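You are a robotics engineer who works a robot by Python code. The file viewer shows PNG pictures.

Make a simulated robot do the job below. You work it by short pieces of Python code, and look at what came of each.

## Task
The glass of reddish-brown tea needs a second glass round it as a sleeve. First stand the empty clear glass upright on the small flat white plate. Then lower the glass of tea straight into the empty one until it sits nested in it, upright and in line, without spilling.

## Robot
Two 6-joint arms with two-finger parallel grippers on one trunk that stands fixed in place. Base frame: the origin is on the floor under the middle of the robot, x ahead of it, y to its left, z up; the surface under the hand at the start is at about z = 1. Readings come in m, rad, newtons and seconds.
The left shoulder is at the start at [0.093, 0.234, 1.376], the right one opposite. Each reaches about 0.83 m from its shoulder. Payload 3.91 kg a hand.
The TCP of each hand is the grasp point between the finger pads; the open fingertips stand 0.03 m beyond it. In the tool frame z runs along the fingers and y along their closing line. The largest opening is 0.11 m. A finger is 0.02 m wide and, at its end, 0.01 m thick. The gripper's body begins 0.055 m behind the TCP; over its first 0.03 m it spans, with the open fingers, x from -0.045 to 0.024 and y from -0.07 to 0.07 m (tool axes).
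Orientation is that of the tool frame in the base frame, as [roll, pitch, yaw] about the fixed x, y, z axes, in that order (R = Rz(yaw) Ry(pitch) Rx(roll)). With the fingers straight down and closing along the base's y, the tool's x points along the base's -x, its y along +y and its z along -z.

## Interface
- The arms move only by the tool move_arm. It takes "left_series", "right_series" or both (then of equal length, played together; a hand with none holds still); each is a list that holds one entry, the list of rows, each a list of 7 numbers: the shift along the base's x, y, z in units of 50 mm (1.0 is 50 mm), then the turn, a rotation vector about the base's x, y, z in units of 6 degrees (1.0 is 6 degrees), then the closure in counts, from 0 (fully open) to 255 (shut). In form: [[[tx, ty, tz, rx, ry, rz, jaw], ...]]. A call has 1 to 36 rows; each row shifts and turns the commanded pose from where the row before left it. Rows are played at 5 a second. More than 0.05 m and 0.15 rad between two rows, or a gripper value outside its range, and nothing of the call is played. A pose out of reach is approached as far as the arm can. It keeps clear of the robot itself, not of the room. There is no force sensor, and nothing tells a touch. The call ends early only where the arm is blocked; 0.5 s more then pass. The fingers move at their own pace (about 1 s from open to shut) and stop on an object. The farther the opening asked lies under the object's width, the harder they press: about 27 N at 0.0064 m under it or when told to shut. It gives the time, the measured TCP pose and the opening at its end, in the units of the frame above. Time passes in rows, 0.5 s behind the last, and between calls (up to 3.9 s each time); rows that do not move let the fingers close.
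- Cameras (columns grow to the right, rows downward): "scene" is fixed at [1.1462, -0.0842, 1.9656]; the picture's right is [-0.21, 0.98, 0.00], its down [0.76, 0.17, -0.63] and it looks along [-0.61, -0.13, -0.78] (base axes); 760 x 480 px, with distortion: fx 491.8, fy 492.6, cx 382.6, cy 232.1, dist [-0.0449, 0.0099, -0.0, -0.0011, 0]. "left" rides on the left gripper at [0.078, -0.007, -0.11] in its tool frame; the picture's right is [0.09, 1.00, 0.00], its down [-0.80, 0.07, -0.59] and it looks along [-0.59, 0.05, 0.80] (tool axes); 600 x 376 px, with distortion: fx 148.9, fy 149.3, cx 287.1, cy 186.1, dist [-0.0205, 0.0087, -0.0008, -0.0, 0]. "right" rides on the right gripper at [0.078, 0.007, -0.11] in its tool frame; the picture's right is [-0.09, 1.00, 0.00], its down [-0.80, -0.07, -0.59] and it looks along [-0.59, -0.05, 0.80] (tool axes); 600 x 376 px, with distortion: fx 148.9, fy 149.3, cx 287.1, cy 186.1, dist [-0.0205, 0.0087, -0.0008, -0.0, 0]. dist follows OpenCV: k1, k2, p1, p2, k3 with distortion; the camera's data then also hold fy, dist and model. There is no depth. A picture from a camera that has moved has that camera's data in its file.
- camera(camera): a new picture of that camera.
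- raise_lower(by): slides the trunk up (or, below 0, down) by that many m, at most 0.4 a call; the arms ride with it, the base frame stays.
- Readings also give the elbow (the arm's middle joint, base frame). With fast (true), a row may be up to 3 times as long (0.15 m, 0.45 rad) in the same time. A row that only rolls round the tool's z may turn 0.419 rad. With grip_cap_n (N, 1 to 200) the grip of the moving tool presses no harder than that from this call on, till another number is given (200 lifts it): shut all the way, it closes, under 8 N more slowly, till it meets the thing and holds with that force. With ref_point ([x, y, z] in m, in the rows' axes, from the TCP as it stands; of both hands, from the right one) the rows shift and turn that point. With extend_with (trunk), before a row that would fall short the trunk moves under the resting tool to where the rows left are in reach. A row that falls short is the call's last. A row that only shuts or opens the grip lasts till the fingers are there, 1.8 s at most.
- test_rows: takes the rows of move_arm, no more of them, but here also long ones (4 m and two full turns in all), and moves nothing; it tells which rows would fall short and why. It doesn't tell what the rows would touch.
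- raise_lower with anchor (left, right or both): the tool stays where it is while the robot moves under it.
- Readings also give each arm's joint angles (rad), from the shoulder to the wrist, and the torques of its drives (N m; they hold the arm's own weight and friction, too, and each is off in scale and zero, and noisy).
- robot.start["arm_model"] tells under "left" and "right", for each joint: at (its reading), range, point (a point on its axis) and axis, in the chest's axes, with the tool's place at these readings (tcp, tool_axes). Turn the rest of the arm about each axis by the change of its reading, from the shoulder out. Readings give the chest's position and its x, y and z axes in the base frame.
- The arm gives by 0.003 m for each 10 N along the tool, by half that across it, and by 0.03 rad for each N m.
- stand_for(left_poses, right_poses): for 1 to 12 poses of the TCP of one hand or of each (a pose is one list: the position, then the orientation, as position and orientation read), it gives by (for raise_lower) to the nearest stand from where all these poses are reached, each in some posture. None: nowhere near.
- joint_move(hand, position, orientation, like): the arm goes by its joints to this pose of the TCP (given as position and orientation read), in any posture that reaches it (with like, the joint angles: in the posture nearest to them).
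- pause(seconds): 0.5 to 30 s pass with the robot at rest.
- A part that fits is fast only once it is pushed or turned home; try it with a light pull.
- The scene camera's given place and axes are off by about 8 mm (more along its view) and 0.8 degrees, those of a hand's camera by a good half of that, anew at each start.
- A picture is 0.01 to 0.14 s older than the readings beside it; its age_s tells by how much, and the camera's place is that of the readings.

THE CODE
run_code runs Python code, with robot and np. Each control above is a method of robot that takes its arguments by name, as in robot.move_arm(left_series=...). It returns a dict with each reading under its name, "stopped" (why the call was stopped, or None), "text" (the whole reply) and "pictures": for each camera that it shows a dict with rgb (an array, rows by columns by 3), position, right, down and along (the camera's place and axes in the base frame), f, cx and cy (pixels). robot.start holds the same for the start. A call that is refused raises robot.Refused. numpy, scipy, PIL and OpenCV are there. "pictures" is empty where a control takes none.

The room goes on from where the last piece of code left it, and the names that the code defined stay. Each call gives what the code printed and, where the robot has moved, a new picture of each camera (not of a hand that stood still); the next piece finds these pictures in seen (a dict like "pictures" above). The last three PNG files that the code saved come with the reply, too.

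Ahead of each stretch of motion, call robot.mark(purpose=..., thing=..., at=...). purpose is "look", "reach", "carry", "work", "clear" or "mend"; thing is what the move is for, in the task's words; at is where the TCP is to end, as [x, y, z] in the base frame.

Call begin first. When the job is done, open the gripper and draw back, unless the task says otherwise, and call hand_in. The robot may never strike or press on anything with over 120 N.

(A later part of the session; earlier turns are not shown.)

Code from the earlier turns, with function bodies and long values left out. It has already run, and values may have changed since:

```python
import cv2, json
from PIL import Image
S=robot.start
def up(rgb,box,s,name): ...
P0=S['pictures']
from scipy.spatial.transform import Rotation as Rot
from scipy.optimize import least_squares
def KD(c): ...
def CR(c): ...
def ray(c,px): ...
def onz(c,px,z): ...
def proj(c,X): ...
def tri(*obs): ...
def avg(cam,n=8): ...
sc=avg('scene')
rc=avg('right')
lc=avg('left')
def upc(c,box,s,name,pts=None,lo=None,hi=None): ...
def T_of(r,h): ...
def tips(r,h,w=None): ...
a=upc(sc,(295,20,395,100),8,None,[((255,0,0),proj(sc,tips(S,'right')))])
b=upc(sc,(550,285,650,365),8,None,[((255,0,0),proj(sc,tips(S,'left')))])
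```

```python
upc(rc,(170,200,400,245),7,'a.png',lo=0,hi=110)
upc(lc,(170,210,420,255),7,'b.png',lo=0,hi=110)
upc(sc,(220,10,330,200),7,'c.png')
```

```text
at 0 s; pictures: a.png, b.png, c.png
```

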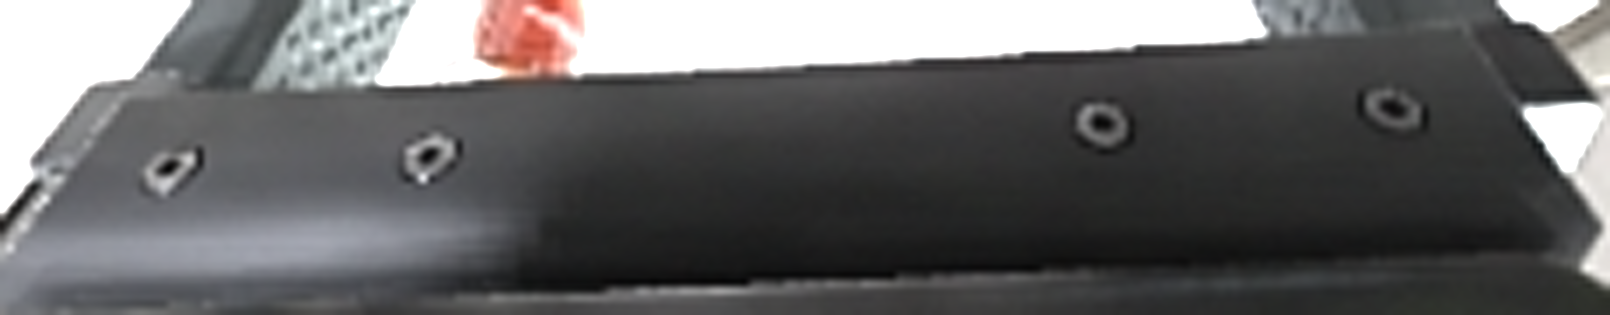

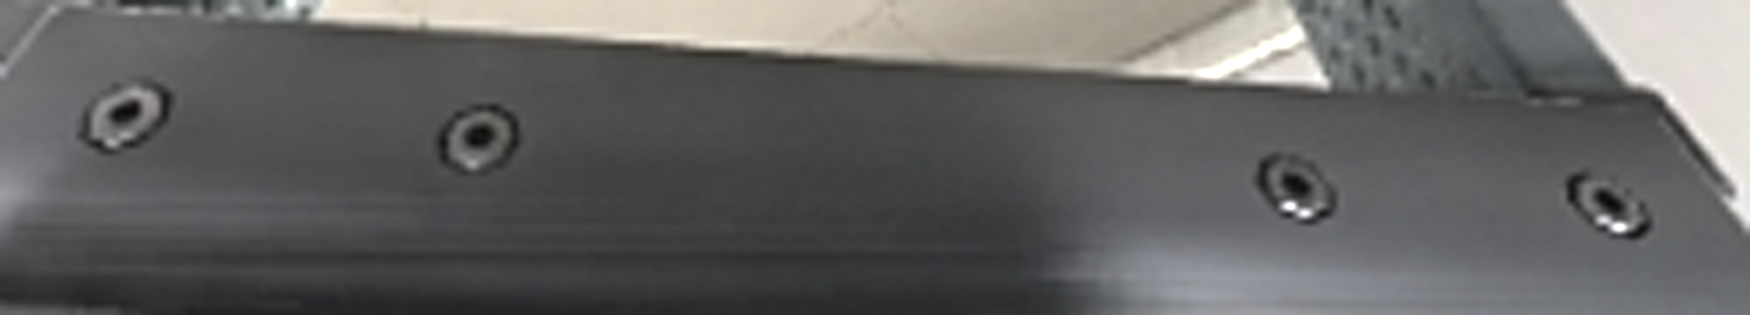

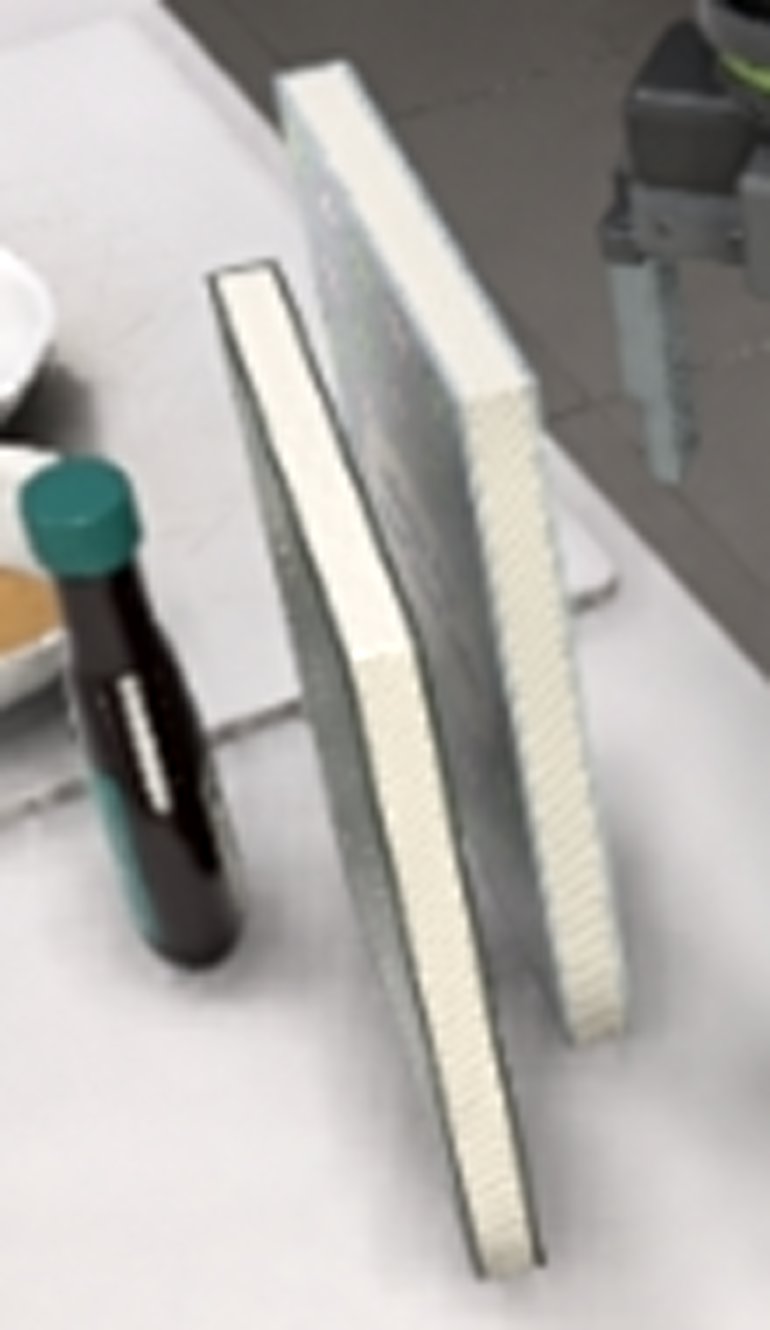

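```python
from scipy.ndimage import map_coordinates, gaussian_filter
def U(x,y,x0,y0,s): return (x0+(x+.5)/s-.5,y0+(y+.5)/s-.5)
PAR={}; PRI={}
def par(n,v,sig=None):
    PAR[n]=np.array(v,float).ravel()
    if sig is not None: PRI[n]=(PAR[n].copy(),np.array(sig,float)*np.ones(len(PAR[n])))
d=np.pi/180
par('scene',np.zeros(6),[.008,.008,.014,.8*d,.8*d,.8*d])
par('right',np.zeros(6),[.004,.004,.008,.5*d,.5*d,.5*d])
par('left',np.zeros(6),[.004,.004,.008,.5*d,.5*d,.5*d])
sc['n']='scene';rc['n']='right';lc['n']='left'
def cor(c,P=None):
    P=PAR if P is None else P
    o=P[c['n']]; M=CR(c)
    M2=Rot.from_rotvec(o[3:]).as_matrix().T@M
    e=dict(c); e['position']=np.array(c['position'])+o[:3]@M; e['right'],e['down'],e['along']=M2
    return e
OBS={}
def ptobs(name,c,fn,px,sig=0.6):
    OBS[name]=lambda P:((proj(cor(c,P),fn(P))-np.array(px).reshape(-1,2))/sig).ravel()
def circ(x,y,z,r,n=90):
    t=np.linspace(0,2*np.pi,n,endpoint=False); return np.c_[x+r*np.cos(t),y+r*np.sin(t),np.full(n,z)]
def curve_res(q,px,closed=True):
    a=q;b=np.roll(q,-1,0)
    if not closed: a=a[:-1];b=b[:-1]
    e=b-a;L=np.linalg.norm(e,axis=1)+1e-12;e=e/L[:,None]
    w=px[:,None,:]-a[None]; t=np.clip((w*e).sum(2),0,L); dd=np.linalg.norm(w-t[...,None]*e,axis=2)
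    i=dd.argmin(1); w=w[np.arange(len(px)),i]
    return w[:,0]*e[i,1]-w[:,1]*e[i,0]
def cvobs(name,c,fn,px,sig=0.5,closed=True):
    px=np.array(px,float); s=sig*np.sqrt(max(1,len(px)/8))
    OBS[name]=lambda P:curve_res(proj(cor(c,P),fn(P)),px,closed)/s
def lnobs(name,c,fn,px,sig=0.5):
    px=np.array(px,float); s=sig*np.sqrt(max(1,len(px)/3))
    def f(P):
        e=cor(c,P);a,b=fn(P);n=np.cross(a-e['position'],b-e['position']);n/=np.linalg.norm(n)
        return ray(e,px)@n*e['f']/s
    OBS[name]=f
def solve(verbose=True,free=None):
    names=list(PAR) if free is None else free; sz=[len(PAR[n]) for n in names]; ix=np.r_[0,np.cumsum(sz)]
    def un(x): 
        P=dict(PAR); P.update({n:x[ix[i]:ix[i+1]] for i,n in enumerate(names)}); return P
    def f(x):
        P=un(x); return np.concatenate([g(P) for g in OBS.values()]+[(P[n]-m)/s for n,(m,s) in PRI.items()])
    r=least_squares(f,np.concatenate([PAR[n] for n in names]),x_scale=0.01,loss='soft_l1',f_scale=2,max_nfev=30)
    PAR.update(un(r.x)); sd=np.sqrt(np.diag(np.linalg.pinv(r.jac.T@r.jac)))
    if verbose:
        for i,n in enumerate(names): print(n,PAR[n],'+-',sd[ix[i]:ix[i+1]])
        print({k:round(float(np.sqrt(np.mean(g(PAR)**2))),2) for k,g in OBS.items()})
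def gray(c): return c.get('f32',c['rgb']).astype(float).mean(2)
def snap(c,q,nrm,w=2.5,mode='dark',thr=0):
    g=gray(c); t=np.arange(-w,w+.01,.1); out=[]
    for p,n in zip(q,nrm):
        pp=p+t[:,None]*n
        if pp.min()<1 or pp[:,0].max()>g.shape[1]-2 or pp[:,1].max()>g.shape[0]-2: continue
        x0=max(int(p[0])-12,0);y0=max(int(p[1])-12,0)
        v=map_coordinates(g[y0:y0+26,x0:x0+26],[pp[:,1]-y0,pp[:,0]-x0],order=3,mode='nearest')
        s=(-(v-np.linspace(v[0],v[-1],len(v))) if mode=='dark' else np.abs(np.gradient(v))*10)
        i=s.argmax()
        if 0<i<len(t)-1 and s[i]>thr: out.append(pp[i])
    return np.array(out)
def snapline(c,a,b,n=15,w=3,mode='edge',thr=3):
    a=np.array(a,float);b=np.array(b,float);q=a+np.linspace(0,1,n)[:,None]*(b-a);e=(b-a)/np.linalg.norm(b-a)
    return snap(c,q,np.tile([-e[1],e[0]],(n,1)),w,mode,thr)
def snapcurve(c,q,w=2.5,mode='dark',thr=5,keep=None):
    e=np.roll(q,-1,0)-np.roll(q,1,0);e/=np.linalg.norm(e,axis=1)[:,None];n=np.c_[-e[:,1],e[:,0]]
    if keep is not None: k=keep(q);q=q[k];n=n[k]
    return snap(c,q,n,w,mode,thr)
def ell(pts,n=48):
    (cx,cy),(A,B),an=cv2.fitEllipse(np.array(pts,np.float32));t=np.linspace(0,2*np.pi,n,endpoint=False);an*=np.pi/180
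    return np.c_[cx+A/2*np.cos(t)*np.cos(an)-B/2*np.sin(t)*np.sin(an),cy+A/2*np.cos(t)*np.sin(an)+B/2*np.sin(t)*np.cos(an)]
# fingers
par('fing',[0.009,0.03],[0.001,0.001])
def tool(r,h,L):
    p,R=T_of(r,h); return p+np.array(L)@R.T
ptobs('s_rt',sc,lambda P:tool(S,'right',[[-P['fing'][0],-.0595,P['fing'][1]],[-P['fing'][0],.0595,P['fing'][1]]]),[(315.2,78.3),(370.2,85.7)],.7)
ptobs('s_lt',sc,lambda P:tool(S,'left',[[-P['fing'][0],-.0595,P['fing'][1]],[-P['fing'][0],.0595,P['fing'][1]]]),[(560.1,340.9),(621.4,352.7)],.7)
def ft(P): a,b=P['fing']; return [[a,-.055,b],[-a,-.055,b],[a,.055,b],[-a,.055,b]]
ptobs('r_t',rc,lambda P:tool(S,'right',ft(P)),[(234.6,164.9),(239.2,178.6),(336.8,157.6),(335.2,172.3)])
ptobs('l_t',lc,lambda P:tool(S,'left',ft(P)),[(232.9,155.4),(235.6,171.4),(345.8,164.9),(339.8,179.6)])
par('scr',[0.015,-0.062,0.045,0.025],[.01,.01,.02,.02])
def scr(P): x,z,a,b=P['scr']; return [[x,-a,z],[x,-b,z],[x,b,z],[x,a,z]]
ptobs('r_s',rc,lambda P:tool(S,'right',scr(P)),[U(x,y,170,200,7) for x,y in[(170,167),(430,156),(1102,123),(1393,107)]],.4)
ptobs('l_s',lc,lambda P:tool(S,'left',scr(P)),[U(x,y,170,210,7) for x,y in[(125,113),(479,135),(1296,186),(1608,201)]],.4)
# counter: corner x,y,z,yaw of near edge,width
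par('ctr',[0.63,0.14,1.01,np.arctan2(-.77,-.64),0.8])
def cp(P,a,b):
    x,y,z,t,w=P['ctr'];u=np.array([np.cos(t),np.sin(t),0]);v=np.array([-u[1],u[0],0]);return np.array([x,y,z])+a*u+b*v
E={}
E['sn']=snapline(sc,(335,112),(533,338));E['sn2']=snapline(sc,(236,3),(256,26),4);E['ss']=snapline(sc,(530,348),(340,475),thr=2);E['sf']=snapline(sc,(2,285),(34,475))
E['rn']=snapline(rc,(256,3),(411,186));E['rf']=snapline(rc,(5,170),(160,227))
E['ln']=snapline(lc,(70,8),(211,135),w=4);E['lf']=snapline(lc,(3,299),(55,304),6)
near=lambda P:(cp(P,0,0),cp(P,1,0));side=lambda P:(cp(P,0,0),cp(P,0,1));far=lambda P:(cp(P,0,P['ctr'][4]),cp(P,1,P['ctr'][4]))
lnobs('sn',sc,near,np.r_[E['sn'],E['sn2']]);lnobs('ss',sc,side,E['ss'],.8);lnobs('sf',sc,far,E['sf'])
lnobs('rn',rc,near,E['rn']);lnobs('rf',rc,far,E['rf']);lnobs('ln',lc,near,E['ln']);lnobs('lf',lc,far,E['lf'])
ptobs('rcn',rc,lambda P:cp(P,0,0),(414.3,190));ptobs('lcn',lc,lambda P:cp(P,0,0),(215.3,138.7),1.);ptobs('scn',sc,lambda P:cp(P,0,0),(537.5,342.3),1.)
ptobs('lcf',lc,lambda P:cp(P,0,P['ctr'][4]),U(305,1123,0,80,5),1.)
# books
par('b1',[.33,-.49,1.25]);par('b2',[.25,-.49,1.28])
ptobs('b1s',sc,lambda P:[P['b1'],[*P['b1'][:2],P['ctr'][2]]],[U(413,645,220,10,7),U(546,1264,220,10,7)],.8)
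ptobs('b1r',rc,lambda P:[P['b1'],[*P['b1'][:2],P['ctr'][2]]],[U(607,526,0,0,3),U(314,333,200,80,7)],.7)
ptobs('b2s',sc,lambda P:[P['b2'],[*P['b2'][:2],P['ctr'][2]]],[U(537,383,220,10,7),U(630,1032,220,10,7)],1.)
ptobs('b2r',rc,lambda P:[P['b2'],[*P['b2'][:2],P['ctr'][2]]],[U(422,227,0,0,3),U(690,232,0,0,3)],1.)
# glasses: x,y,height,rim radius,base radius
par('ge',[.343,-.341,.09,.036,.03]);par('gt',[.6,-.57,.09,.036,.03])
rim=lambda g:(lambda P:circ(P[g][0],P[g][1],P['ctr'][2]+P[g][2],P[g][3]))
base=lambda g:(lambda P:circ(P[g][0],P[g][1],P['ctr'][2]+.001,P[g][4]))
E['es']=snapcurve(sc,ell([U(x,y,317,158,14) for x,y in[(255,310),(330,190),(480,153),(630,190),(697,310),(620,430),(480,470),(330,435)]]),2)
E['er']=snapcurve(rc,ell([U(x,y,270,105,18) for x,y in[(190,570),(260,385),(450,303),(650,395),(712,570),(630,750),(440,820),(260,745)]]),1.5)
E['ts']=snapcurve(sc,ell([U(x,y,190,230,14) for x,y in[(138,400),(220,250),(430,165),(580,215),(648,340),(600,450),(260,572),(165,505)]]),1.5,keep=lambda q:~((q[:,1]>262)&(q[:,0]>208)))
cvobs('es',sc,rim('ge'),E['es'],.3);cvobs('er',rc,rim('ge'),E['er'],.3);cvobs('ts',sc,rim('gt'),E['ts'],.3)
cvobs('ebs',sc,base('ge'),[U(x,y,317,158,14) for x,y in[(330,715),(385,768),(490,792),(620,755),(675,700)]],.4)
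cvobs('ebr',rc,base('ge'),[U(x,y,270,105,18) for x,y in[(270,300),(330,238),(440,203),(540,230),(600,290),(440,640),(340,605),(520,605)]],.4)
cvobs('tbs',sc,base('gt'),[U(x,y,190,230,14) for x,y in[(400,843),(490,860),(600,835),(680,780),(735,710),(310,760)]],.5)
# plate
par('pl',[.8,-.23,.025,.1])
E['ps']=snapcurve(sc,ell([U(x,y,270,320,7) for x,y in[(180,490),(290,245),(550,132),(790,230),(893,470),(790,715),(520,833),(280,735)]]),2,'edge',3)
plr=lambda P:circ(P['pl'][0],P['pl'][1],P['ctr'][2]+P['pl'][2],P['pl'][3],180)
cvobs('ps',sc,plr,E['ps'],.4)
cvobs('pl',lc,plr,[U(x,y,0,80,5) for x,y in[(10,583),(150,630),(300,700),(400,775),(447,840),(400,886),(300,897),(150,887),(10,864)]],.8)
solve()
```

```text
scene [ 0.0007  0.0132  0.0104 -0.0092 -0.0018 -0.0145] +- [0.0016 0.0044 0.0023 0.004  0.0012 0.0023]
right [ 0.0028  0.0015 -0.0055  0.0088  0.0014 -0.0135] +- [0.0004 0.0007 0.0011 0.0027 0.0024 0.0021]
left [-0.0039 -0.0028  0.0078 -0.0021 -0.0029 -0.0058] +- [0.0004 0.0007 0.001  0.0033 0.0023 0.0018]
fing [0.0089 0.0301] +- [0.0003 0.001 ]
scr [ 0.0242 -0.0645  0.044   0.0241] +- [0.0017 0.0017 0.0014 0.0008]
ctr [ 0.6343  0.1412  1.0026 -2.3535  0.9451] +- [0.0011 0.0008 0.0017 0.002  0.0029]
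b1 [ 0.3386 -0.4964  1.2847] +- [0.0012 0.0013 0.002 ]
b2 [ 0.2121 -0.5016  1.292 ] +- [0.0021 0.0019 0.004 ]
ge [ 0.3507 -0.3413  0.0876  0.0384  0.0354] +- [0.0009 0.0007 0.001  0.0002 0.0004]
gt [ 0.6333 -0.56    0.0849  0.0386  0.0364] +- [0.0018 0.0022 0.0019 0.0003 0.0012]
pl [ 0.82   -0.224   0.0167  0.0987] +- [0.0013 0.0014 0.0011 0.0004]
{'s_rt': 1.53, 's_lt': 2.61, 'r_t': 0.46, 'l_t': 0.76, 'r_s': 0.49, 'l_s': 0.42, 'sn': 0.2, 'ss': 0.24, 'sf': 0.09, 'rn': 0.35, 'rf': 0.27, 'ln': 0.16, 'lf': 0.36, 'rcn': 0.89, 'lcn': 0.74, 'scn': 0.67, 'lcf': 0.73, 'b1s': 1.09, 'b1r': 0.58, 'b2s': 0.81, 'b2r': 4.06, 'es': 0.29, 'er': 0.22, 'ts': 0.28, 'ebs': 0.63, 'ebr': 0.84, 'tbs': 0.32, 'ps': 0.27, 'pl': 1.39}
at 0 s; pictures: none, as the robot has not moved
```

```python
AM=S['arm_model']['right']
AT=np.array(AM['at']);PT=np.array(AM['point']);AX=np.array(AM['axis']);RG=np.array(AM['range'])
TC=np.array(AM['tcp']);TA=np.array(AM['tool_axes']).T
CP=np.array(S['chest position']);CA=np.array(S['chest axes']).T
print(CP+CA@TC, S['right_position'], CA@TA)
J=[0,1,3,4,5,6]
def fk(q,dz=0):
    R=np.eye(3);t=np.zeros(3);pts=[]
    for i in range(7):
        pts.append(R@PT[i]+t)
        if i==2: continue
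        Ri=cv2.Rodrigues(AX[i]/np.linalg.norm(AX[i])*(q[i]-AT[i]))[0]
        t=R@(PT[i]-Ri@PT[i])+t;R=R@Ri
    o=CP+[0,0,dz]
    return o+CA@(R@TC+t),CA@R@TA,np.array([o+CA@p for p in pts])
OFF=np.array(S['right_position'])-fk(AT)[0]
def ik(p,R,q0,dz=0):
    def f(x):
        q=np.zeros(7);q[J]=x;a,b,_=fk(q,dz)
        return np.r_[a+OFF-p,.2*cv2.Rodrigues(b@R.T)[0].ravel()]
    r=least_squares(f,np.clip(np.array(q0)[J],RG[J,0]+1e-4,RG[J,1]-1e-4),bounds=(RG[J,0],RG[J,1]),max_nfev=60)
    q=np.zeros(7);q[J]=r.x;return q,np.linalg.norm(r.fun)
def ori(tilt,yaw,up=True):
    t=tilt*d;y=yaw*d
    h=np.array([np.cos(y),np.sin(y),0]);z=h*np.sin(t)+np.array([0,0,-np.cos(t)])
    x=h*np.cos(t)+np.array([0,0,np.sin(t)])
    if not up: x=-x
    return np.c_[x,np.cross(z,x),z]
rng=np.random.default_rng(0)
def allik(p,R,dz=0,n=14):
    out=[]
    for i in range(n):
        q,e=ik(p,R,rng.uniform(RG[:,0],RG[:,1]),dz)
        if e<1e-3 and not any(np.abs(q-o).max()<.05 for o in out): out.append(q)
    return out
s2=cor(sc)
print('book1 top',onz(s2,[U(x,y,220,10,7) for x,y in[(413,645),(350,657),(210,275),(275,260)]],1.285))
print('book2 top',onz(s2,[U(x,y,220,10,7) for x,y in[(537,383),(463,402),(276,77),(347,62)]],1.305))
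print('book2 foot',onz(s2,[U(630,1032,220,10,7),U(570,1047,220,10,7)],1.003),'bottle',onz(s2,[U(195,935,220,10,7)],1.003))
print(tri((s2,U(537,383,220,10,7)),(cor(rc),U(422,227,0,0,3))))
for nm,p,yaws in(('empty',[.351,-.341,1.075],(-20,0,25)),('tea',[.633,-.56,1.075],(-45,-25,0)),('plate',[.82,-.224,1.09],(0,20))):
  for tilt in (45,65):
    for yaw in yaws:
      for q in allik(np.array(p),ori(tilt,yaw,True),0,8):
        print(nm,tilt,yaw,q.round(2),'elbow',fk(q)[2][3].round(2),'wrist',fk(q)[2][5].round(2))
```

```text
[ 0.2967 -0.3582  1.3751] [0.304, -0.3581, 1.3729] [[-1.     -0.      0.0028]
 [ 0.      1.     -0.0009]
 [-0.0028 -0.0009 -1.    ]]
book1 top [[ 0.3404 -0.4975  1.285 ]
 [ 0.3506 -0.5144  1.285 ]
 [ 0.1591 -0.6414  1.285 ]
 [ 0.1449 -0.6229  1.285 ]]
book2 top [[ 0.2247 -0.4948  1.305 ]
 [ 0.2405 -0.5146  1.305 ]
 [ 0.0607 -0.6528  1.305 ]
 [ 0.0448 -0.6316  1.305 ]]
book2 foot [[ 0.2112 -0.5013  1.003 ]
 [ 0.2248 -0.5217  1.003 ]] bottle [[ 0.1975 -0.6925  1.003 ]]
(array([ 0.2088, -0.5028,  1.2947]), [array([-0.4004, -0.362 ]), array([1.4971, 0.079 ])])
empty 45 25 [-0.53  1.15  0.    2.4   0.76 -0.71 -2.87] elbow [-0.02 -0.55  1.25] wrist [ 0.22 -0.4   1.21]
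empty 45 25 [-0.53  1.15  0.    2.4  -2.38  0.71  0.27] elbow [-0.02 -0.55  1.25] wrist [ 0.22 -0.4   1.21]
empty 65 -20 [-0.54  0.19  0.    2.49 -0.25 -0.9  -2.67] elbow [-0.09 -0.29  1.07] wrist [ 0.18 -0.28  1.16]
empty 65 25 [-0.66  1.01  0.    2.29 -2.35  0.24  0.01] elbow [-0.07 -0.52  1.23] wrist [ 0.19 -0.41  1.16]
tea 45 -45 [ 0.47  0.69  0.    1.35  0.12 -1.28 -2.38] elbow [ 0.25 -0.45  1.14] wrist [ 0.53 -0.47  1.21]
tea 45 -25 [ 0.4   0.79  0.    1.37 -2.69  1.09  0.43] elbow [ 0.22 -0.48  1.16] wrist [ 0.5  -0.5   1.21]
tea 45 -25 [ 0.4   0.79  0.    1.37  0.45 -1.09 -2.71] elbow [ 0.22 -0.48  1.16] wrist [ 0.5  -0.5   1.21]
tea 45 0 [ 0.39  0.89  0.    1.24  0.97 -0.96  2.95] elbow [ 0.21 -0.5   1.18] wrist [ 0.49 -0.56  1.21]
tea 45 0 [ 0.39  0.89  0.    1.24 -2.17  0.96 -0.19] elbow [ 0.21 -0.5   1.18] wrist [ 0.49 -0.56  1.21]
tea 65 -45 [ 0.36  0.6   0.    1.42 -0.27 -1.01 -2.19] elbow [ 0.22 -0.43  1.11] wrist [ 0.5  -0.44  1.16]
tea 65 -25 [ 0.26  0.74  0.    1.44  0.14 -0.72 -2.49] elbow [ 0.18 -0.47  1.13] wrist [ 0.47 -0.49  1.16]
tea 65 0 [ 0.24  0.87  0.    1.28 -2.    0.5  -0.33] elbow [ 0.17 -0.5   1.16] wrist [ 0.45 -0.56  1.16]
tea 65 0 [ 0.24  0.87  0.    1.29  1.14 -0.51  2.81] elbow [ 0.17 -0.5   1.16] wrist [ 0.45 -0.56  1.16]
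plate 45 20 [ 0.99  0.25  0.    0.71  0.52 -0.96  2.76] elbow [ 0.4  -0.28  1.21] wrist [ 0.69 -0.27  1.23]
plate 45 20 [ 0.99  0.25  0.    0.71 -2.62  0.96 -0.38] elbow [ 0.4  -0.28  1.21] wrist [ 0.69 -0.27  1.23]
plate 65 0 [ 0.79  0.14  0.    0.96 -0.   -0.61 -2.95] elbow [ 0.35 -0.25  1.14] wrist [ 0.64 -0.22  1.17]
plate 65 20 [ 0.82  0.24  0.    0.87 -2.4   0.63 -0.55] elbow [ 0.36 -0.29  1.16] wrist [ 0.65 -0.28  1.17]
plate 65 20 [ 0.82  0.24  0.    0.87  0.75 -0.63  2.59] elbow [ 0.36 -0.29  1.16] wrist [ 0.65 -0.28  1.17]
at 0 s; pictures: none, as the robot has not moved
```

```python
def mkbox(c0,c1,th,z):  # c0 near top corner on the robot's side, c1 far corner
    c0=np.array(c0);c1=np.array(c1);u=(c1-c0)/np.linalg.norm(c1-c0);v=np.array([-u[1],u[0]])
    return c0,u,v,np.linalg.norm(c1-c0),th,z
BOOKS=[mkbox((.3386,-.4964),(.145,-.623),.022,1.287),mkbox((.211,-.501),(.032,-.638),.027,1.30)]
def dbox(X,B):
    c0,u,v,L,th,z=B;w=X[:,:2]-c0;a=w@u;b=w@v
    return np.sqrt(np.maximum(0,np.maximum(-a,a-L))**2+np.maximum(0,np.maximum(-b,b-th))**2+np.maximum(0,X[:,2]-z)**2)
def body(q,dz=0):
    p,R,pt=fk(q,dz);p=p+OFF;t=np.linspace(0,1,12)[:,None]
    X=[pt[1]+t*(pt[3]-pt[1]),pt[3]+t*(pt[5]-pt[3]),pt[5]+t*(p-.09*R[:,2]-pt[5]),p-.08*R[:,2]+(2*t-1)*.05*R[:,1],[p+R@[.078,.007,-.11]]]
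    r=np.r_[np.full(12,.06),np.linspace(.06,.05,12),np.full(12,.05),np.full(12,.035),.03]
    return np.vstack(X),r
def clear(q,dz=0):
    X,r=body(q,dz);return min((dbox(X,B)-r).min() for B in BOOKS),(X[:,2]-r-1.003).min()
def wik(w,dz=0):
    out=[]
    for q0 in([.4,.5,1.5],[.0,2.3,1.5],[-.8,2.3,2.2],[1.5,.8,2.2],[-1,1.2,2.3]):
        r=least_squares(lambda x:fk([x[0],x[1],0,x[2],0,0,0],dz)[2][5]+OFF-w,q0)
        x=(r.x+np.pi)%(2*np.pi)-np.pi
        if r.cost<1e-8 and not any(np.abs(x-o).max()<.02 for o in out): out.append(x)
    return out
for w in([.304,-.358,1.563],[.3,-.35,1.45],[.3,-.35,1.35],[.35,-.34,1.27],[.22,-.34,1.21],[.5,-.47,1.21],[.63,-.56,1.28],[.68,-.22,1.22]):
    print(w,[(x.round(2),fk([x[0],x[1],0,x[2],0,0,0])[2][3].round(2)) for x in wik(np.array(w))])
for dz in(0,.07):
  for tilt in(0,20,35,50,65):
    s=''
    for yaw in(-30,-45,-60,-75,-90):
        q,e=ik(np.array([.633,-.56,1.08]),ori(tilt,yaw,True),[.47,.69,0,1.35,.12,-1.28,-2.38],dz)
        s+=' | %d e%.3f c%.3f j6 %.2f'%(yaw,e,clear(q,dz)[0],q[5])
    print(dz,tilt,s)
```

```text
[0.304, -0.358, 1.563] [(array([0.83, 1.53, 2.29]), array([ 0.18, -0.57,  1.41])), (array([0.38, 2.2 , 2.27]), array([ 0.05, -0.52,  1.58])), (array([-3.07,  1.25, -2.05]), array([ 0.04, -0.47,  1.66]))]
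[0.3, -0.35, 1.45] [(array([0.34, 1.64, 2.48]), array([ 0.12, -0.58,  1.41])), (array([0.07, 2.09, 2.47]), array([ 0.09, -0.54,  1.55]))]
[0.3, -0.35, 1.35] [(array([0.11, 1.24, 2.51]), array([ 0.12, -0.57,  1.26])), (array([-0.58,  2.48,  2.48]), array([ 0.2 , -0.46,  1.6 ]))]
[0.35, -0.34, 1.27] [(array([0.11, 0.72, 2.31]), array([ 0.13, -0.47,  1.11])), (array([-1.01,  2.96,  2.25]), array([ 0.34, -0.34,  1.56]))]
[0.22, -0.34, 1.21] [(array([-0.42,  0.77,  2.53]), array([-0.03, -0.47,  1.14])), (array([ 1.5 ,  0.69, -2.28]), array([ 0.41, -0.38,  1.42])), (array([-1.41,  2.92,  2.47]), array([ 0.37, -0.38,  1.45])), (array([ 2.75,  2.99, -2.21]), array([-0.06, -0.43,  1.16]))]
[0.5, -0.47, 1.21] [(array([0.36, 0.75, 1.5 ]), array([ 0.21, -0.47,  1.14])), (array([-1.39,  2.94,  1.37]), array([ 0.37, -0.37,  1.46]))]
[0.63, -0.56, 1.28] [(array([1.  , 0.75, 0.5 ]), array([ 0.36, -0.43,  1.27]))]
[0.68, -0.22, 1.22] [(array([0.94, 0.16, 0.84]), array([ 0.39, -0.25,  1.19])), (array([-1.63, -2.81,  0.42]), array([ 0.41, -0.21,  1.34]))]
0 0  | -30 e0.006 c0.007 j6 -1.65 | -45 e0.000 c0.014 j6 -1.61 | -60 e0.000 c0.014 j6 -1.61 | -75 e0.000 c0.014 j6 -1.61 | -90 e0.000 c0.014 j6 -1.61
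0 20  | -30 e0.000 c-0.034 j6 -1.50 | -45 e0.000 c-0.020 j6 -1.55 | -60 e0.000 c-0.007 j6 -1.60 | -75 e0.000 c0.006 j6 -1.64 | -90 e0.000 c0.021 j6 -1.67
0 35  | -30 e0.000 c-0.037 j6 -1.30 | -45 e0.000 c-0.020 j6 -1.40 | -60 e0.000 c0.000 j6 -1.50 | -75 e0.000 c0.020 j6 -1.59 | -90 e0.000 c0.040 j6 -1.65
0 50  | -30 e0.000 c-0.036 j6 -1.06 | -45 e0.000 c-0.008 j6 -1.23 | -60 e0.000 c0.018 j6 -1.38 | -75 e0.000 c0.041 j6 -1.50 | -90 e0.000 c0.062 j6 -1.60
0 65  | -30 e0.000 c-0.025 j6 -0.80 | -45 e0.000 c0.008 j6 -1.02 | -60 e0.000 c0.037 j6 -1.21 | -75 e0.000 c0.061 j6 -1.38 | -90 e0.000 c0.083 j6 -1.52
0.07 0  | -30 e0.015 c0.019 j6 -1.47 | -45 e0.006 c0.055 j6 -1.33 | -60 e0.006 c0.055 j6 -1.33 | -75 e0.006 c0.055 j6 -1.33 | -90 e0.006 c0.055 j6 -1.33
0.07 20  | -30 e0.000 c-0.020 j6 -1.33 | -45 e0.000 c-0.009 j6 -1.37 | -60 e0.000 c0.006 j6 -1.41 | -75 e0.000 c0.019 j6 -1.45 | -90 e0.000 c0.036 j6 -1.46
0.07 35  | -30 e0.000 c-0.027 j6 -1.13 | -45 e0.000 c-0.007 j6 -1.23 | -60 e0.000 c0.014 j6 -1.32 | -75 e0.000 c0.034 j6 -1.41 | -90 e0.000 c0.054 j6 -1.46
0.07 50  | -30 e0.000 c-0.023 j6 -0.88 | -45 e0.000 c0.005 j6 -1.04 | -60 e0.000 c0.031 j6 -1.20 | -75 e0.000 c0.054 j6 -1.33 | -90 e0.000 c0.076 j6 -1.41
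0.07 65  | -30 e0.000 c-0.013 j6 -0.62 | -45 e0.000 c0.021 j6 -0.84 | -60 e0.000 c0.051 j6 -1.05 | -75 e0.000 c0.075 j6 -1.23 | -90 e0.000 c0.100 j6 -1.35
at 0 s; pictures: none, as the robot has not moved
```

```python
def dctr(X):
    x,y,z,t,w=PAR['ctr'];u=np.array([np.cos(t),np.sin(t)]);v=np.array([-u[1],u[0]]);W=X[:,:2]-[x,y]
    return np.sqrt(np.maximum(0,-(W@u))**2+np.maximum(0,-(W@v))**2+np.maximum(0,X[:,2]-z)**2)
def dself(X,dz):
    ch=np.linalg.norm(np.maximum(0,np.abs(X-[0.0,0,1.30+dz])-[.12,.15,.15]),axis=1)
    col=np.maximum(0,np.hypot(X[:,0],X[:,1])-.075)+np.maximum(0,X[:,2]-1.3)
    return np.minimum(ch,col)
def clear(q,dz=0):
    X,r=body(q,dz)
    return np.array([min((dbox(X,B)-r).min() for B in BOOKS),(dctr(X)-r).min(),(dself(X[7:],dz)-r[7:]).min()])
def tcp_for(g,R,ahead=.01): return np.array(g)-ahead*R[:,2]
for dz in(0,.04,.07):
  for tilt in(55,70):
    for yaw in(10,-10,-30,-50,-70):
        R=ori(tilt,yaw)
        q,e=ik(tcp_for([.351,-.341,1.075],R),R,[-.5,.3,0,2.4,-.3,-.9,-2.6],dz)
        print('empty',dz,tilt,yaw,'e%.3f'%e,q.round(2),clear(q,dz).round(3),fk(q,dz)[2][3].round(2))
    for yaw in(0,-15,-30):
        R=ori(tilt,yaw)
        q,e=ik(tcp_for([.82,-.224,1.08],R),R,[.8,.14,0,1,0,-.6,-2.8],dz)
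        print('plate',dz,tilt,yaw,'e%.3f'%e,q.round(2),clear(q,dz).round(3))
print('back counter',onz(s2,[(545,100),(600,140),(700,245)],0.0),onz(s2,[(600,3),(760,125)],0.92))
```

```text
empty 0 55 10 e0.000 [-0.62  0.94  0.    2.47  0.29 -0.71 -2.55] [0.072 0.08  0.178] [-0.07 -0.51  1.2 ]
empty 0 55 -10 e0.014 [-0.54  0.52  0.    2.51  0.04 -1.   -2.59] [0.095 0.067 0.13 ] [-0.09 -0.4   1.11]
empty 0 55 -30 e0.017 [-0.43  0.02  0.    2.51 -0.37 -1.19 -2.72] [0.13  0.064 0.026] [-0.05 -0.24  1.04]
empty 0 55 -50 e0.000 [-0.3  -0.27  0.    2.5  -0.75 -1.32 -2.69] [ 0.157  0.08  -0.036] [ 0.   -0.14  1.04]
empty 0 55 -70 e0.000 [-0.16 -0.38  0.    2.37 -1.13 -1.44 -2.45] [ 0.174  0.08  -0.057] [ 0.05 -0.11  1.05]
plate 0 55 0 e0.000 [ 0.84  0.15  0.    0.96  0.06 -0.83 -2.99] [0.184 0.085 0.113]
plate 0 55 -15 e0.000 [ 0.88  0.07  0.    0.91 -0.31 -0.89 -2.6 ] [0.21  0.085 0.108]
plate 0 55 -30 e0.000 [ 0.98  0.02  0.    0.72 -0.6  -0.98 -2.22] [0.22  0.085 0.111]
empty 0 70 10 e0.000 [-0.71  0.77  0.    2.37  0.06 -0.33 -2.54] [0.076 0.057 0.171] [-0.12 -0.46  1.18]
empty 0 70 -10 e0.000 [-0.65  0.36  0.    2.46 -0.17 -0.64 -2.61] [0.099 0.057 0.093] [-0.13 -0.34  1.1 ]
empty 0 70 -30 e0.000 [-0.57 -0.09  0.    2.47 -0.49 -0.77 -2.69] [ 0.129  0.057 -0.005] [-0.09 -0.19  1.07]
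empty 0 70 -50 e0.002 [-0.47 -0.4   0.    2.4  -0.96 -0.81 -2.52] [ 0.162  0.056 -0.06 ] [-0.04 -0.09  1.07]
empty 0 70 -70 e0.016 [-0.26 -0.4   0.    2.26 -1.33 -1.15 -2.23] [ 0.176  0.056 -0.06 ] [ 0.02 -0.1   1.05]
plate 0 70 0 e0.000 [ 0.73  0.12  0.    1.01 -0.05 -0.51 -2.92] [0.184 0.062 0.099]
plate 0 70 -15 e0.000 [ 0.78  0.04  0.    0.94 -0.62 -0.63 -2.38] [0.213 0.062 0.092]
plate 0 70 -30 e0.000 [ 0.89 -0.03  0.    0.74 -0.98 -0.81 -1.96] [0.223 0.062 0.097]
empty 0.04 55 10 e0.000 [-0.62  0.75  0.    2.37  0.38 -0.66 -2.82] [0.072 0.08  0.17 ] [-0.09 -0.46  1.2 ]
empty 0.04 55 -10 e0.000 [-0.56  0.4   0.    2.45  0.02 -0.95 -2.7 ] [0.102 0.08  0.104] [-0.1  -0.36  1.13]
empty 0.04 55 -30 e0.000 [-0.48  0.02  0.    2.46 -0.35 -1.11 -2.7 ] [0.127 0.08  0.025] [-0.07 -0.23  1.09]
empty 0.04 55 -50 e0.000 [-0.38 -0.26  0.    2.39 -0.76 -1.18 -2.57] [ 0.157  0.08  -0.038] [-0.02 -0.14  1.09]
empty 0.04 55 -70 e0.000 [-0.23 -0.36  0.    2.27 -1.1  -1.36 -2.31] [ 0.174  0.08  -0.053] [ 0.03 -0.11  1.09]
plate 0.04 55 0 e0.000 [ 0.82  0.13  0.    0.85  0.04 -0.7  -2.99] [0.187 0.085 0.11 ]
plate 0.04 55 -15 e0.000 [ 0.87  0.06  0.    0.79 -0.36 -0.77 -2.53] [0.213 0.085 0.105]
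plate 0.04 55 -30 e0.000 [ 0.99  0.01  0.    0.56 -0.67 -0.87 -2.1 ] [0.226 0.085 0.111]
empty 0.04 70 10 e0.000 [-0.69  0.63  0.    2.25  0.37 -0.25 -2.97] [0.076 0.057 0.146] [-0.12 -0.43  1.19]
empty 0.04 70 -10 e0.000 [-0.66  0.28  0.    2.33 -0.17 -0.49 -2.67] [0.099 0.057 0.076] [-0.13 -0.32  1.14]
empty 0.04 70 -30 e0.000 [-0.6  -0.09  0.    2.34 -0.57 -0.63 -2.58] [ 0.129  0.057 -0.007] [-0.1  -0.19  1.11]
empty 0.04 70 -50 e0.000 [-0.5  -0.37  0.    2.27 -1.07 -0.74 -2.33] [ 0.163  0.057 -0.06 ] [-0.05 -0.1   1.11]
empty 0.04 70 -70 e0.009 [-0.31 -0.4   0.    2.14 -1.4  -1.08 -2.06] [ 0.183  0.055 -0.06 ] [ 0.01 -0.1   1.1 ]
plate 0.04 70 0 e0.000 [ 0.73  0.11  0.    0.88 -0.1  -0.38 -2.88] [0.188 0.062 0.097]
plate 0.04 70 -15 e0.000 [ 0.78  0.03  0.    0.8  -0.76 -0.52 -2.21] [0.214 0.062 0.091]
plate 0.04 70 -30 e0.000 [ 0.92 -0.03  0.    0.55 -1.13 -0.74 -1.75] [0.228 0.062 0.099]
empty 0.07 55 10 e0.000 [-0.61  0.65  0.    2.28  0.44 -0.61 -2.99] [0.072 0.08  0.152] [-0.1  -0.43  1.21]
empty 0.07 55 -10 e0.000 [-0.58  0.33  0.    2.36  0.01 -0.84 -2.76] [0.102 0.08  0.09 ] [-0.11 -0.34  1.16]
empty 0.07 55 -30 e0.000 [-0.51 -0.    0.    2.36 -0.37 -0.99 -2.67] [0.127 0.08  0.019] [-0.08 -0.23  1.13]
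empty 0.07 55 -50 e0.000 [-0.41 -0.25  0.    2.3  -0.77 -1.09 -2.48] [ 0.157  0.08  -0.037] [-0.03 -0.15  1.12]
empty 0.07 55 -70 e0.000 [-0.27 -0.33  0.    2.19 -1.1  -1.31 -2.21] [ 0.174  0.08  -0.048] [ 0.02 -0.12  1.12]
plate 0.07 55 0 e0.000 [ 0.83  0.13  0.    0.74  0.03 -0.6  -2.98] [0.191 0.085 0.109]
plate 0.07 55 -15 e0.000 [ 0.88  0.06  0.    0.66 -0.42 -0.67 -2.46] [0.215 0.085 0.106]
plate 0.07 55 -30 e0.000 [ 1.04  0.01  0.    0.35 -0.77 -0.75 -1.95] [0.236 0.085 0.115]
empty 0.07 70 10 e0.015 [-0.68  0.56  0.    2.2   0.36 -0.26 -3.  ] [0.075 0.066 0.134] [-0.13 -0.41  1.21]
empty 0.07 70 -10 e0.000 [-0.66  0.24  0.    2.23 -0.18 -0.39 -2.69] [0.099 0.057 0.067] [-0.13 -0.3   1.16]
empty 0.07 70 -30 e0.000 [-0.61 -0.09  0.    2.24 -0.66 -0.54 -2.46] [ 0.129  0.057 -0.007] [-0.1  -0.19  1.14]
empty 0.07 70 -50 e0.000 [-0.51 -0.33  0.    2.18 -1.15 -0.71 -2.18] [ 0.163  0.057 -0.06 ] [-0.06 -0.11  1.14]
empty 0.07 70 -70 e0.001 [-0.34 -0.4   0.    2.05 -1.45 -1.05 -1.94] [ 0.191  0.056 -0.06 ] [-0.   -0.1   1.13]
plate 0.07 70 0 e0.000 [ 0.74  0.11  0.    0.75 -0.17 -0.26 -2.81] [0.191 0.062 0.098]
plate 0.07 70 -15 e0.000 [ 0.8   0.03  0.    0.66 -0.95 -0.45 -2.  ] [0.218 0.062 0.093]
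plate 0.07 70 -30 e0.000 [ 1.02 -0.03  0.    0.23 -1.35 -0.68 -1.43] [0.239 0.062 0.109]
back counter [[-1.653   0.3657  0.    ]
 [-1.3374  0.7008  0.    ]
 [-0.6396  1.1702  0.    ]] [[-1.0955  0.3782  0.92  ]
 [-0.3789  0.8718  0.92  ]]
at 0 s; pictures: none, as the robot has not moved
```

```python
from scipy.spatial.transform import Slerp
def jpath(qa,qb,dz,n=25):
    C=[];Pp=[]
    for s in np.linspace(0,1,n):
        q=qa+(qb-qa)*s;C.append(clear(q,dz));Pp.append(fk(q,dz)[0]+OFF)
    Pp=np.array(Pp);e=Pp[-1]-Pp[0];t=np.clip((Pp-Pp[0])@e/(e@e),0,1)
    return np.min(C,0),np.linalg.norm(Pp-Pp[0]-t[:,None]*e,axis=1).max(),min(Pp[0,2],Pp[-1,2])-Pp[:,2].min()
Rg=ori(60,-10);pg=tcp_for([.351,-.341,1.075],Rg)
for dz in(0.07,):
  qg,e=ik(pg,Rg,[-.5,.3,0,2.4,-.3,-.9,-2.6],dz);print(qg,e)
  for back,upv in((.05,0),(.07,0),(.03,.05),(0,.08),(0,.12)):
    q,e=ik(pg-back*Rg[:,2]+[0,0,upv],Rg,qg,dz);print('pre',back,upv,q.round(2),round(e,4),jpath(AT,q,dz))
  res=[]
  for j1 in(-.9,-.75,-.6,-.45):
    for j2 in(1.4,1.2,1.0,.8):
      for j4 in(2.2,2.4):
        qm=np.array([j1,j2,0,j4,0,-.8,-2.6]);w=fk(qm,dz)[2][5]+OFF
        for yaw in(0,20):
          R=ori(60,yaw);q,e=ik(w+.19*R[:,2],R,qm,dz)
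          a=jpath(AT,q,dz,15);b=jpath(q,qg,dz,8)
          res.append((min(a[0][0],b[0][0]),e,yaw,q.round(2),(w+.19*R[:,2]).round(3),round(a[1],3),round(a[2],3)))
  res.sort(key=lambda r:-r[0])
  for r in res[:24]: print(r)
```

```text
[-0.6134  0.2958  0.      2.3227 -0.0391 -0.689  -2.7628] 1.3125692410257364e-13
pre 0.05 0 [-0.76  0.3   0.    2.45 -0.05 -0.67 -2.75] 0.0 (array([-0.0109,  0.0974,  0.0767]), np.float64(0.14993676780379525), np.float64(0.0))
pre 0.07 0 [-0.82  0.3   0.    2.49 -0.06 -0.65 -2.75] 0.0 (array([-0.0071,  0.1074,  0.0742]), np.float64(0.1494161930666057), np.float64(0.0))
pre 0.03 0.05 [-0.69  0.42  0.    2.51 -0.07 -0.78 -2.63] 0.0113 (array([-0.0108,  0.1267,  0.1042]), np.float64(0.15436059645662312), np.float64(0.0))
pre 0 0.08 [-0.58  0.49  0.    2.51 -0.04 -0.88 -2.57] 0.014 (array([-0.0138,  0.1397,  0.1232]), np.float64(0.15864443947308726), np.float64(0.0))
pre 0 0.12 [-0.59  0.69  0.    2.51 -0.06 -0.81 -2.36] 0.0422 (array([-0.0058,  0.1571,  0.1483]), np.float64(0.1556656697867113), np.float64(0.0))
(np.float64(0.014366316133108965), np.float64(5.517638286481534e-09), 20, array([-0.6 ,  1.4 ,  0.  ,  2.4 ,  0.15, -0.39, -2.09]), array([ 0.386, -0.356,  1.205]), np.float64(0.129), np.float64(0.0))
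(np.float64(0.013592578749394554), np.float64(3.3612127357928936e-07), 20, array([-0.75,  1.4 ,  0.  ,  2.4 , -0.2 , -0.33, -1.83]), array([ 0.355, -0.361,  1.186]), np.float64(0.116), np.float64(0.0))
(np.float64(0.013505667202199485), np.float64(7.172611628859842e-10), 20, array([-0.45,  1.4 ,  0.  ,  2.4 ,  0.41, -0.48, -2.26]), array([ 0.414, -0.35 ,  1.229]), np.float64(0.14), np.float64(0.0))
(np.float64(0.013096508863474902), np.float64(4.426502647198652e-12), 0, array([-0.75,  1.4 ,  0.  ,  2.4 , -0.28, -0.63, -1.58]), array([ 0.365, -0.417,  1.186]), np.float64(0.14), np.float64(0.0))
(np.float64(0.012555332344055425), np.float64(1.447632812076488e-08), 0, array([-0.9 ,  1.4 ,  0.  ,  2.4 , -0.54, -0.61, -1.39]), array([ 0.332, -0.421,  1.172]), np.float64(0.136), np.float64(0.0))
(np.float64(0.012549977694653547), np.float64(5.546950224360272e-15), 20, array([-0.9 ,  1.4 ,  0.  ,  2.4 , -0.62, -0.32, -1.49]), array([ 0.322, -0.364,  1.172]), np.float64(0.104), np.float64(0.0))
(np.float64(0.00968684828274919), np.float64(9.779943375488229e-13), 20, array([-0.9 ,  1.2 ,  0.  ,  2.4 , -0.3 , -0.25, -1.97]), array([ 0.302, -0.354,  1.153]), np.float64(0.115), np.float64(0.0))
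(np.float64(0.009683648531558911), np.float64(2.283202734938367e-14), 0, array([-0.9 ,  1.2 ,  0.  ,  2.4 , -0.47, -0.54, -1.63]), array([ 0.312, -0.41 ,  1.153]), np.float64(0.139), np.float64(0.0))
(np.float64(0.008559167846677707), np.float64(7.455048935946908e-11), 20, array([-0.45,  1.2 ,  0.  ,  2.4 ,  0.51, -0.54, -2.53]), array([ 0.402, -0.341,  1.202]), np.float64(0.146), np.float64(0.0))
(np.float64(0.008557718474952514), np.float64(3.3162976878484342e-15), 0, array([-0.45,  1.2 ,  0.  ,  2.4 ,  0.17, -0.77, -2.09]), array([ 0.412, -0.397,  1.202]), np.float64(0.156), np.float64(0.0))
(np.float64(0.008552342302452144), np.float64(1.2138081314654553e-06), 0, array([-0.75,  1.2 ,  0.  ,  2.4 , -0.22, -0.6 , -1.82]), array([ 0.348, -0.407,  1.164]), np.float64(0.143), np.float64(0.0))
(np.float64(0.008551273454632295), np.float64(2.389769136816763e-07), 20, array([-0.75,  1.2 ,  0.  ,  2.4 ,  0.1 , -0.33, -2.29]), array([ 0.338, -0.351,  1.164]), np.float64(0.127), np.float64(0.0))
(np.float64(0.00838201426383512), np.float64(7.586789343357954e-07), 20, array([-0.6 ,  1.2 ,  0.  ,  2.4 ,  0.34, -0.43, -2.45]), array([ 0.371, -0.347,  1.181]), np.float64(0.137), np.float64(0.0))
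(np.float64(0.008378488878845756), np.float64(9.677373244609753e-13), 0, array([-0.6 ,  1.2 ,  0.  ,  2.4 , -0.  , -0.68, -1.98]), array([ 0.381, -0.403,  1.181]), np.float64(0.149), np.float64(0.0))
(np.float64(0.008003380623487766), np.float64(2.851520282812919e-06), 0, array([-0.45,  1.4 ,  0.  ,  2.4 ,  0.15, -0.75, -1.88]), array([ 0.423, -0.406,  1.229]), np.float64(0.153), np.float64(0.0))
(np.float64(0.006950789550532389), np.float64(1.946653777752222e-06), 20, array([-0.9 ,  1.  ,  0.  ,  2.4 ,  0.17, -0.24, -2.59]), array([ 0.284, -0.338,  1.134]), np.float64(0.125), np.float64(0.0))
(np.float64(0.00694057066704578), np.float64(7.785791856098894e-08), 0, array([-0.9 ,  1.  ,  0.  ,  2.4 , -0.37, -0.48, -1.9 ]), array([ 0.294, -0.394,  1.134]), np.float64(0.14), np.float64(0.0))
(np.float64(0.005163862320266381), np.float64(2.311869781859341e-08), 20, array([-0.6 ,  1.  ,  0.  ,  2.4 ,  0.48, -0.49, -2.76]), array([ 0.359, -0.332,  1.158]), np.float64(0.141), np.float64(0.0))
(np.float64(0.005158010116947942), np.float64(3.780768607090108e-10), 0, array([-0.6 ,  1.  ,  0.  ,  2.4 ,  0.05, -0.68, -2.21]), array([ 0.369, -0.388,  1.158]), np.float64(0.151), np.float64(0.0))
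(np.float64(0.004906177747012082), np.float64(6.683136866583099e-14), 20, array([-0.75,  1.  ,  0.  ,  2.4 ,  0.37, -0.36, -2.71]), array([ 0.322, -0.336,  1.144]), np.float64(0.133), np.float64(0.0))
(np.float64(0.004899315494746294), np.float64(4.2381591562060425e-15), 0, array([-0.75,  1.  ,  0.  ,  2.4 , -0.13, -0.57, -2.09]), array([ 0.332, -0.392,  1.144]), np.float64(0.145), np.float64(0.0))
(np.float64(0.0040034399508494176), np.float64(0.005346638405349434), 20, array([-0.91,  0.83,  0.  ,  2.41,  0.46, -0.3 , -3.  ]), array([ 0.27 , -0.318,  1.118]), np.float64(0.13), np.float64(0.0))
(np.float64(0.003154319744159653), np.float64(0.0036500535861460357), 20, array([-0.75,  0.82,  0.  ,  2.41,  0.51, -0.43, -3.  ]), array([ 0.31 , -0.316,  1.125]), np.float64(0.136), np.float64(0.0))
(np.float64(0.0021785839545392857), np.float64(2.775079791474962e-13), 0, array([-0.9 ,  0.8 ,  0.  ,  2.4 , -0.22, -0.44, -2.22]), array([ 0.28 , -0.374,  1.118]), np.float64(0.141), np.float64(0.0))
at 0 s; pictures: none, as the robot has not moved
```

```python
for dz in (0.07,):
  for j4 in (2.3,):
    print('dz',dz,'j4',j4,'rows j2, cols j1')
    j1s=np.arange(-1.1,1.6,.2);print('     ',' '.join('%5.1f'%a for a in j1s))
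    for j2 in np.arange(2.4,-.1,-.2):
        s=[]
        for j1 in j1s:
            X,r=body(np.array([j1,j2,0,j4,0,0,0]),dz);s.append(min((dbox(X[:24],B)-r[:24]).min() for B in BOOKS))
        print('%5.1f'%j2,' '.join('%5d'%(1000*a) for a in s))
for j1,j2,j4 in((.9,1.6,2.1),(1.0,1.0,2.1),(.9,.6,2.1),(.6,.4,2.1),(.2,.3,2.2),(-.8,1.6,2.4),(-.8,1.9,2.4),(-.5,1.9,2.4)):
    pt=fk([j1,j2,0,j4,0,0,0],.07)[2];print(j1,j2,j4,pt[3],pt[5])
print(onz(s2,[U(276,77,220,10,7),U(347,62,220,10,7)],1.2947))
```

```text
dz 0.07 j4 2.3 rows j2, cols j1
       -1.1  -0.9  -0.7  -0.5  -0.3  -0.1   0.1   0.3   0.5   0.7   0.9   1.1   1.3   1.5
  2.4    45    68    98   142   191   241   259   260   261   262   262   261   259   252
  2.2    13    49    75   112   158   208   239   242   244   244   244   241   236   226
  2.0    -4    15    55    85   126   174   205   208   210   211   211   211   208   205
  1.8     5    -6    20    57    95   130   155   159   163   168   173   178   183   188
  1.6    24     1    -5    19    51    80    93    99   109   120   133   147   161   176
  1.4    51    22     1    -6     8    21    24    34    49    71    94   117   141   165
  1.2    77    46    21     4   -11   -23   -41   -30    -9    20    56    95   132   165
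  1.0   106    72    45    28    10    -8   -30   -59   -58   -12    21    67   118   171
  0.8   137   100    71    56    40    21     0   -32   -15   -10     0    54   115   175
  0.6   167   129   100    89    76    60    38    13    35    29    42    83   139   196
  0.4   197   158   130   122   117   106    89    74    94    89   106   136   179   226
  0.2   224   186   162   157   159   157   149   141   155   155   172   193   224   254
 -0.0   248   213   193   191   200   206   211   210   213   218   227   241   254   266
0.9 1.6 2.1 [ 0.164  -0.5729  1.5007] [ 0.3038 -0.396   1.6843]
1.0 1.0 2.1 [ 0.3189 -0.495   1.3899] [ 0.3801 -0.3429  1.63  ]
0.9 0.6 2.1 [ 0.3615 -0.3971  1.2941] [ 0.4284 -0.2851  1.554 ]
0.6 0.4 2.1 [ 0.2997 -0.3535  1.191 ] [ 0.4426 -0.2725  1.4309]
0.2 0.3 2.2 [ 0.1705 -0.3363  1.1175] [ 0.3813 -0.2794  1.3096]
-0.8 1.6 2.4 [ 0.0245 -0.5821  1.4648] [ 0.2029 -0.4225  1.2997]
-0.8 1.9 2.4 [ 0.0993 -0.5713  1.5371] [ 0.2349 -0.4179  1.3306]
-0.5 1.9 2.4 [ 0.1005 -0.5696  1.5435] [ 0.2779 -0.4046  1.3828]
[[ 0.0433 -0.6619  1.2947]
 [ 0.0272 -0.6403  1.2947]]
at 0 s; pictures: none, as the robot has not moved
```

```python
dz=.07;res=[]
for j1,j2 in((1.15,1.0),(1.2,.85),(1.3,.7),(1.3,.55),(1.4,.5)):
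  for j4 in(1.2,1.5,1.8,2.1):
    qm=np.array([j1,j2,0,j4,0,-1.1,-2.4]);w=fk(qm,dz)[2][5]+OFF
    for tilt,yaw in((60,-10),(60,20),(85,-10),(85,20)):
      R=ori(tilt,yaw);p=w+.19*R[:,2];q,e=ik(p,R,qm,dz)
      a=jpath(AT,q,dz,15)
      L=np.linalg.norm(p-fk(AT,dz)[0])+np.linalg.norm(p-pg)
      if e<1e-3 and a[1]<.22: res.append((round(L,3),tilt,yaw,q.round(2),p.round(3),a[0].round(3),round(a[1],3),round(a[2],3)))
res.sort(key=lambda r:r[0])
for r in res[:30]: print(*r)
```

```text
0.798 60 20 [ 1.15  1.    0.    2.1   1.24 -1.8  -2.57] [ 0.518 -0.276  1.575] [0.08  0.364 0.178] 0.191 0.0
0.822 60 20 [ 1.2   0.85  0.    2.1   1.13 -1.91 -2.57] [ 0.527 -0.249  1.575] [0.07  0.353 0.179] 0.203 0.0
0.885 60 20 [ 1.15  1.    0.    1.8   1.19 -1.7  -2.86] [ 0.584 -0.331  1.589] [0.08  0.364 0.192] 0.217 0.0
0.938 85 -10 [ 1.15  1.    0.    2.1   0.58 -1.73 -2.54] [ 0.549 -0.365  1.653] [0.08  0.364 0.183] 0.181 0.0
0.945 85 20 [ 1.15  1.    0.    2.1   1.01 -1.43 -2.58] [ 0.541 -0.267  1.653] [0.08  0.364 0.178] 0.15 0.0
0.948 85 -10 [ 1.2   0.85  0.    2.1   0.45 -1.81 -2.61] [ 0.559 -0.338  1.653] [0.07  0.353 0.185] 0.178 0.0
0.966 85 20 [ 1.2   0.85  0.    2.1   0.9  -1.54 -2.61] [ 0.551 -0.241  1.653] [0.07  0.353 0.18 ] 0.161 0.0
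0.972 85 -10 [ 1.3   0.7   0.    2.1   0.32 -1.94 -2.69] [ 0.555 -0.305  1.669] [0.072 0.355 0.187] 0.175 0.0
0.976 85 -10 [ 1.3   0.55  0.    2.1   0.16 -1.95 -2.77] [ 0.567 -0.276  1.658] [0.056 0.336 0.181] 0.186 0.0
1.004 85 20 [ 1.3   0.7   0.    2.1   0.8  -1.69 -2.62] [ 0.546 -0.207  1.669] [0.072 0.355 0.181] 0.171 0.0
1.02 85 20 [ 1.3   0.55  0.    2.1   0.66 -1.74 -2.68] [ 0.558 -0.178  1.658] [0.056 0.336 0.181] 0.187 0.0
1.027 85 20 [ 1.15  1.    0.    1.8   1.07 -1.28 -2.85] [ 0.607 -0.322  1.667] [0.08  0.364 0.193] 0.178 0.0
1.046 85 -10 [ 1.15  1.    0.    1.8   0.57 -1.47 -2.7 ] [ 0.616 -0.42   1.667] [0.08  0.364 0.197] 0.203 0.0
1.05 85 20 [ 1.4   0.5   0.    2.1   0.63 -1.84 -2.66] [ 0.539 -0.161  1.682] [0.067 0.351 0.177] 0.192 0.0
1.052 85 20 [ 1.2   0.85  0.    1.8   0.93 -1.36 -2.85] [ 0.624 -0.286  1.665] [0.07  0.353 0.195] 0.189 0.0
1.056 85 -10 [ 1.2   0.85  0.    1.8   0.44 -1.54 -2.74] [ 0.633 -0.384  1.665] [0.07  0.353 0.198] 0.199 0.0
1.083 85 -10 [ 1.3   0.7   0.    1.8   0.3  -1.65 -2.79] [ 0.634 -0.338  1.683] [0.072 0.355 0.193] 0.198 0.0
1.087 85 -10 [ 1.3   0.55  0.    1.8   0.15 -1.66 -2.82] [ 0.65  -0.298  1.668] [0.056 0.336 0.181] 0.206 0.0
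1.096 85 20 [ 1.3   0.7   0.    1.8   0.79 -1.48 -2.84] [ 0.625 -0.241  1.683] [0.072 0.355 0.193] 0.197 0.0
1.114 85 20 [ 1.3   0.55  0.    1.8   0.65 -1.5  -2.86] [ 0.641 -0.201  1.668] [0.056 0.336 0.181] 0.212 0.0
1.114 85 -10 [ 1.4   0.5   0.    1.8   0.11 -1.76 -2.84] [ 0.631 -0.275  1.699] [0.067 0.351 0.177] 0.206 0.0
1.149 85 20 [ 1.4   0.5   0.    1.8   0.61 -1.6  -2.84] [ 0.622 -0.178  1.699] [0.067 0.351 0.177] 0.217 0.0
at 0 s; pictures: none, as the robot has not moved
```

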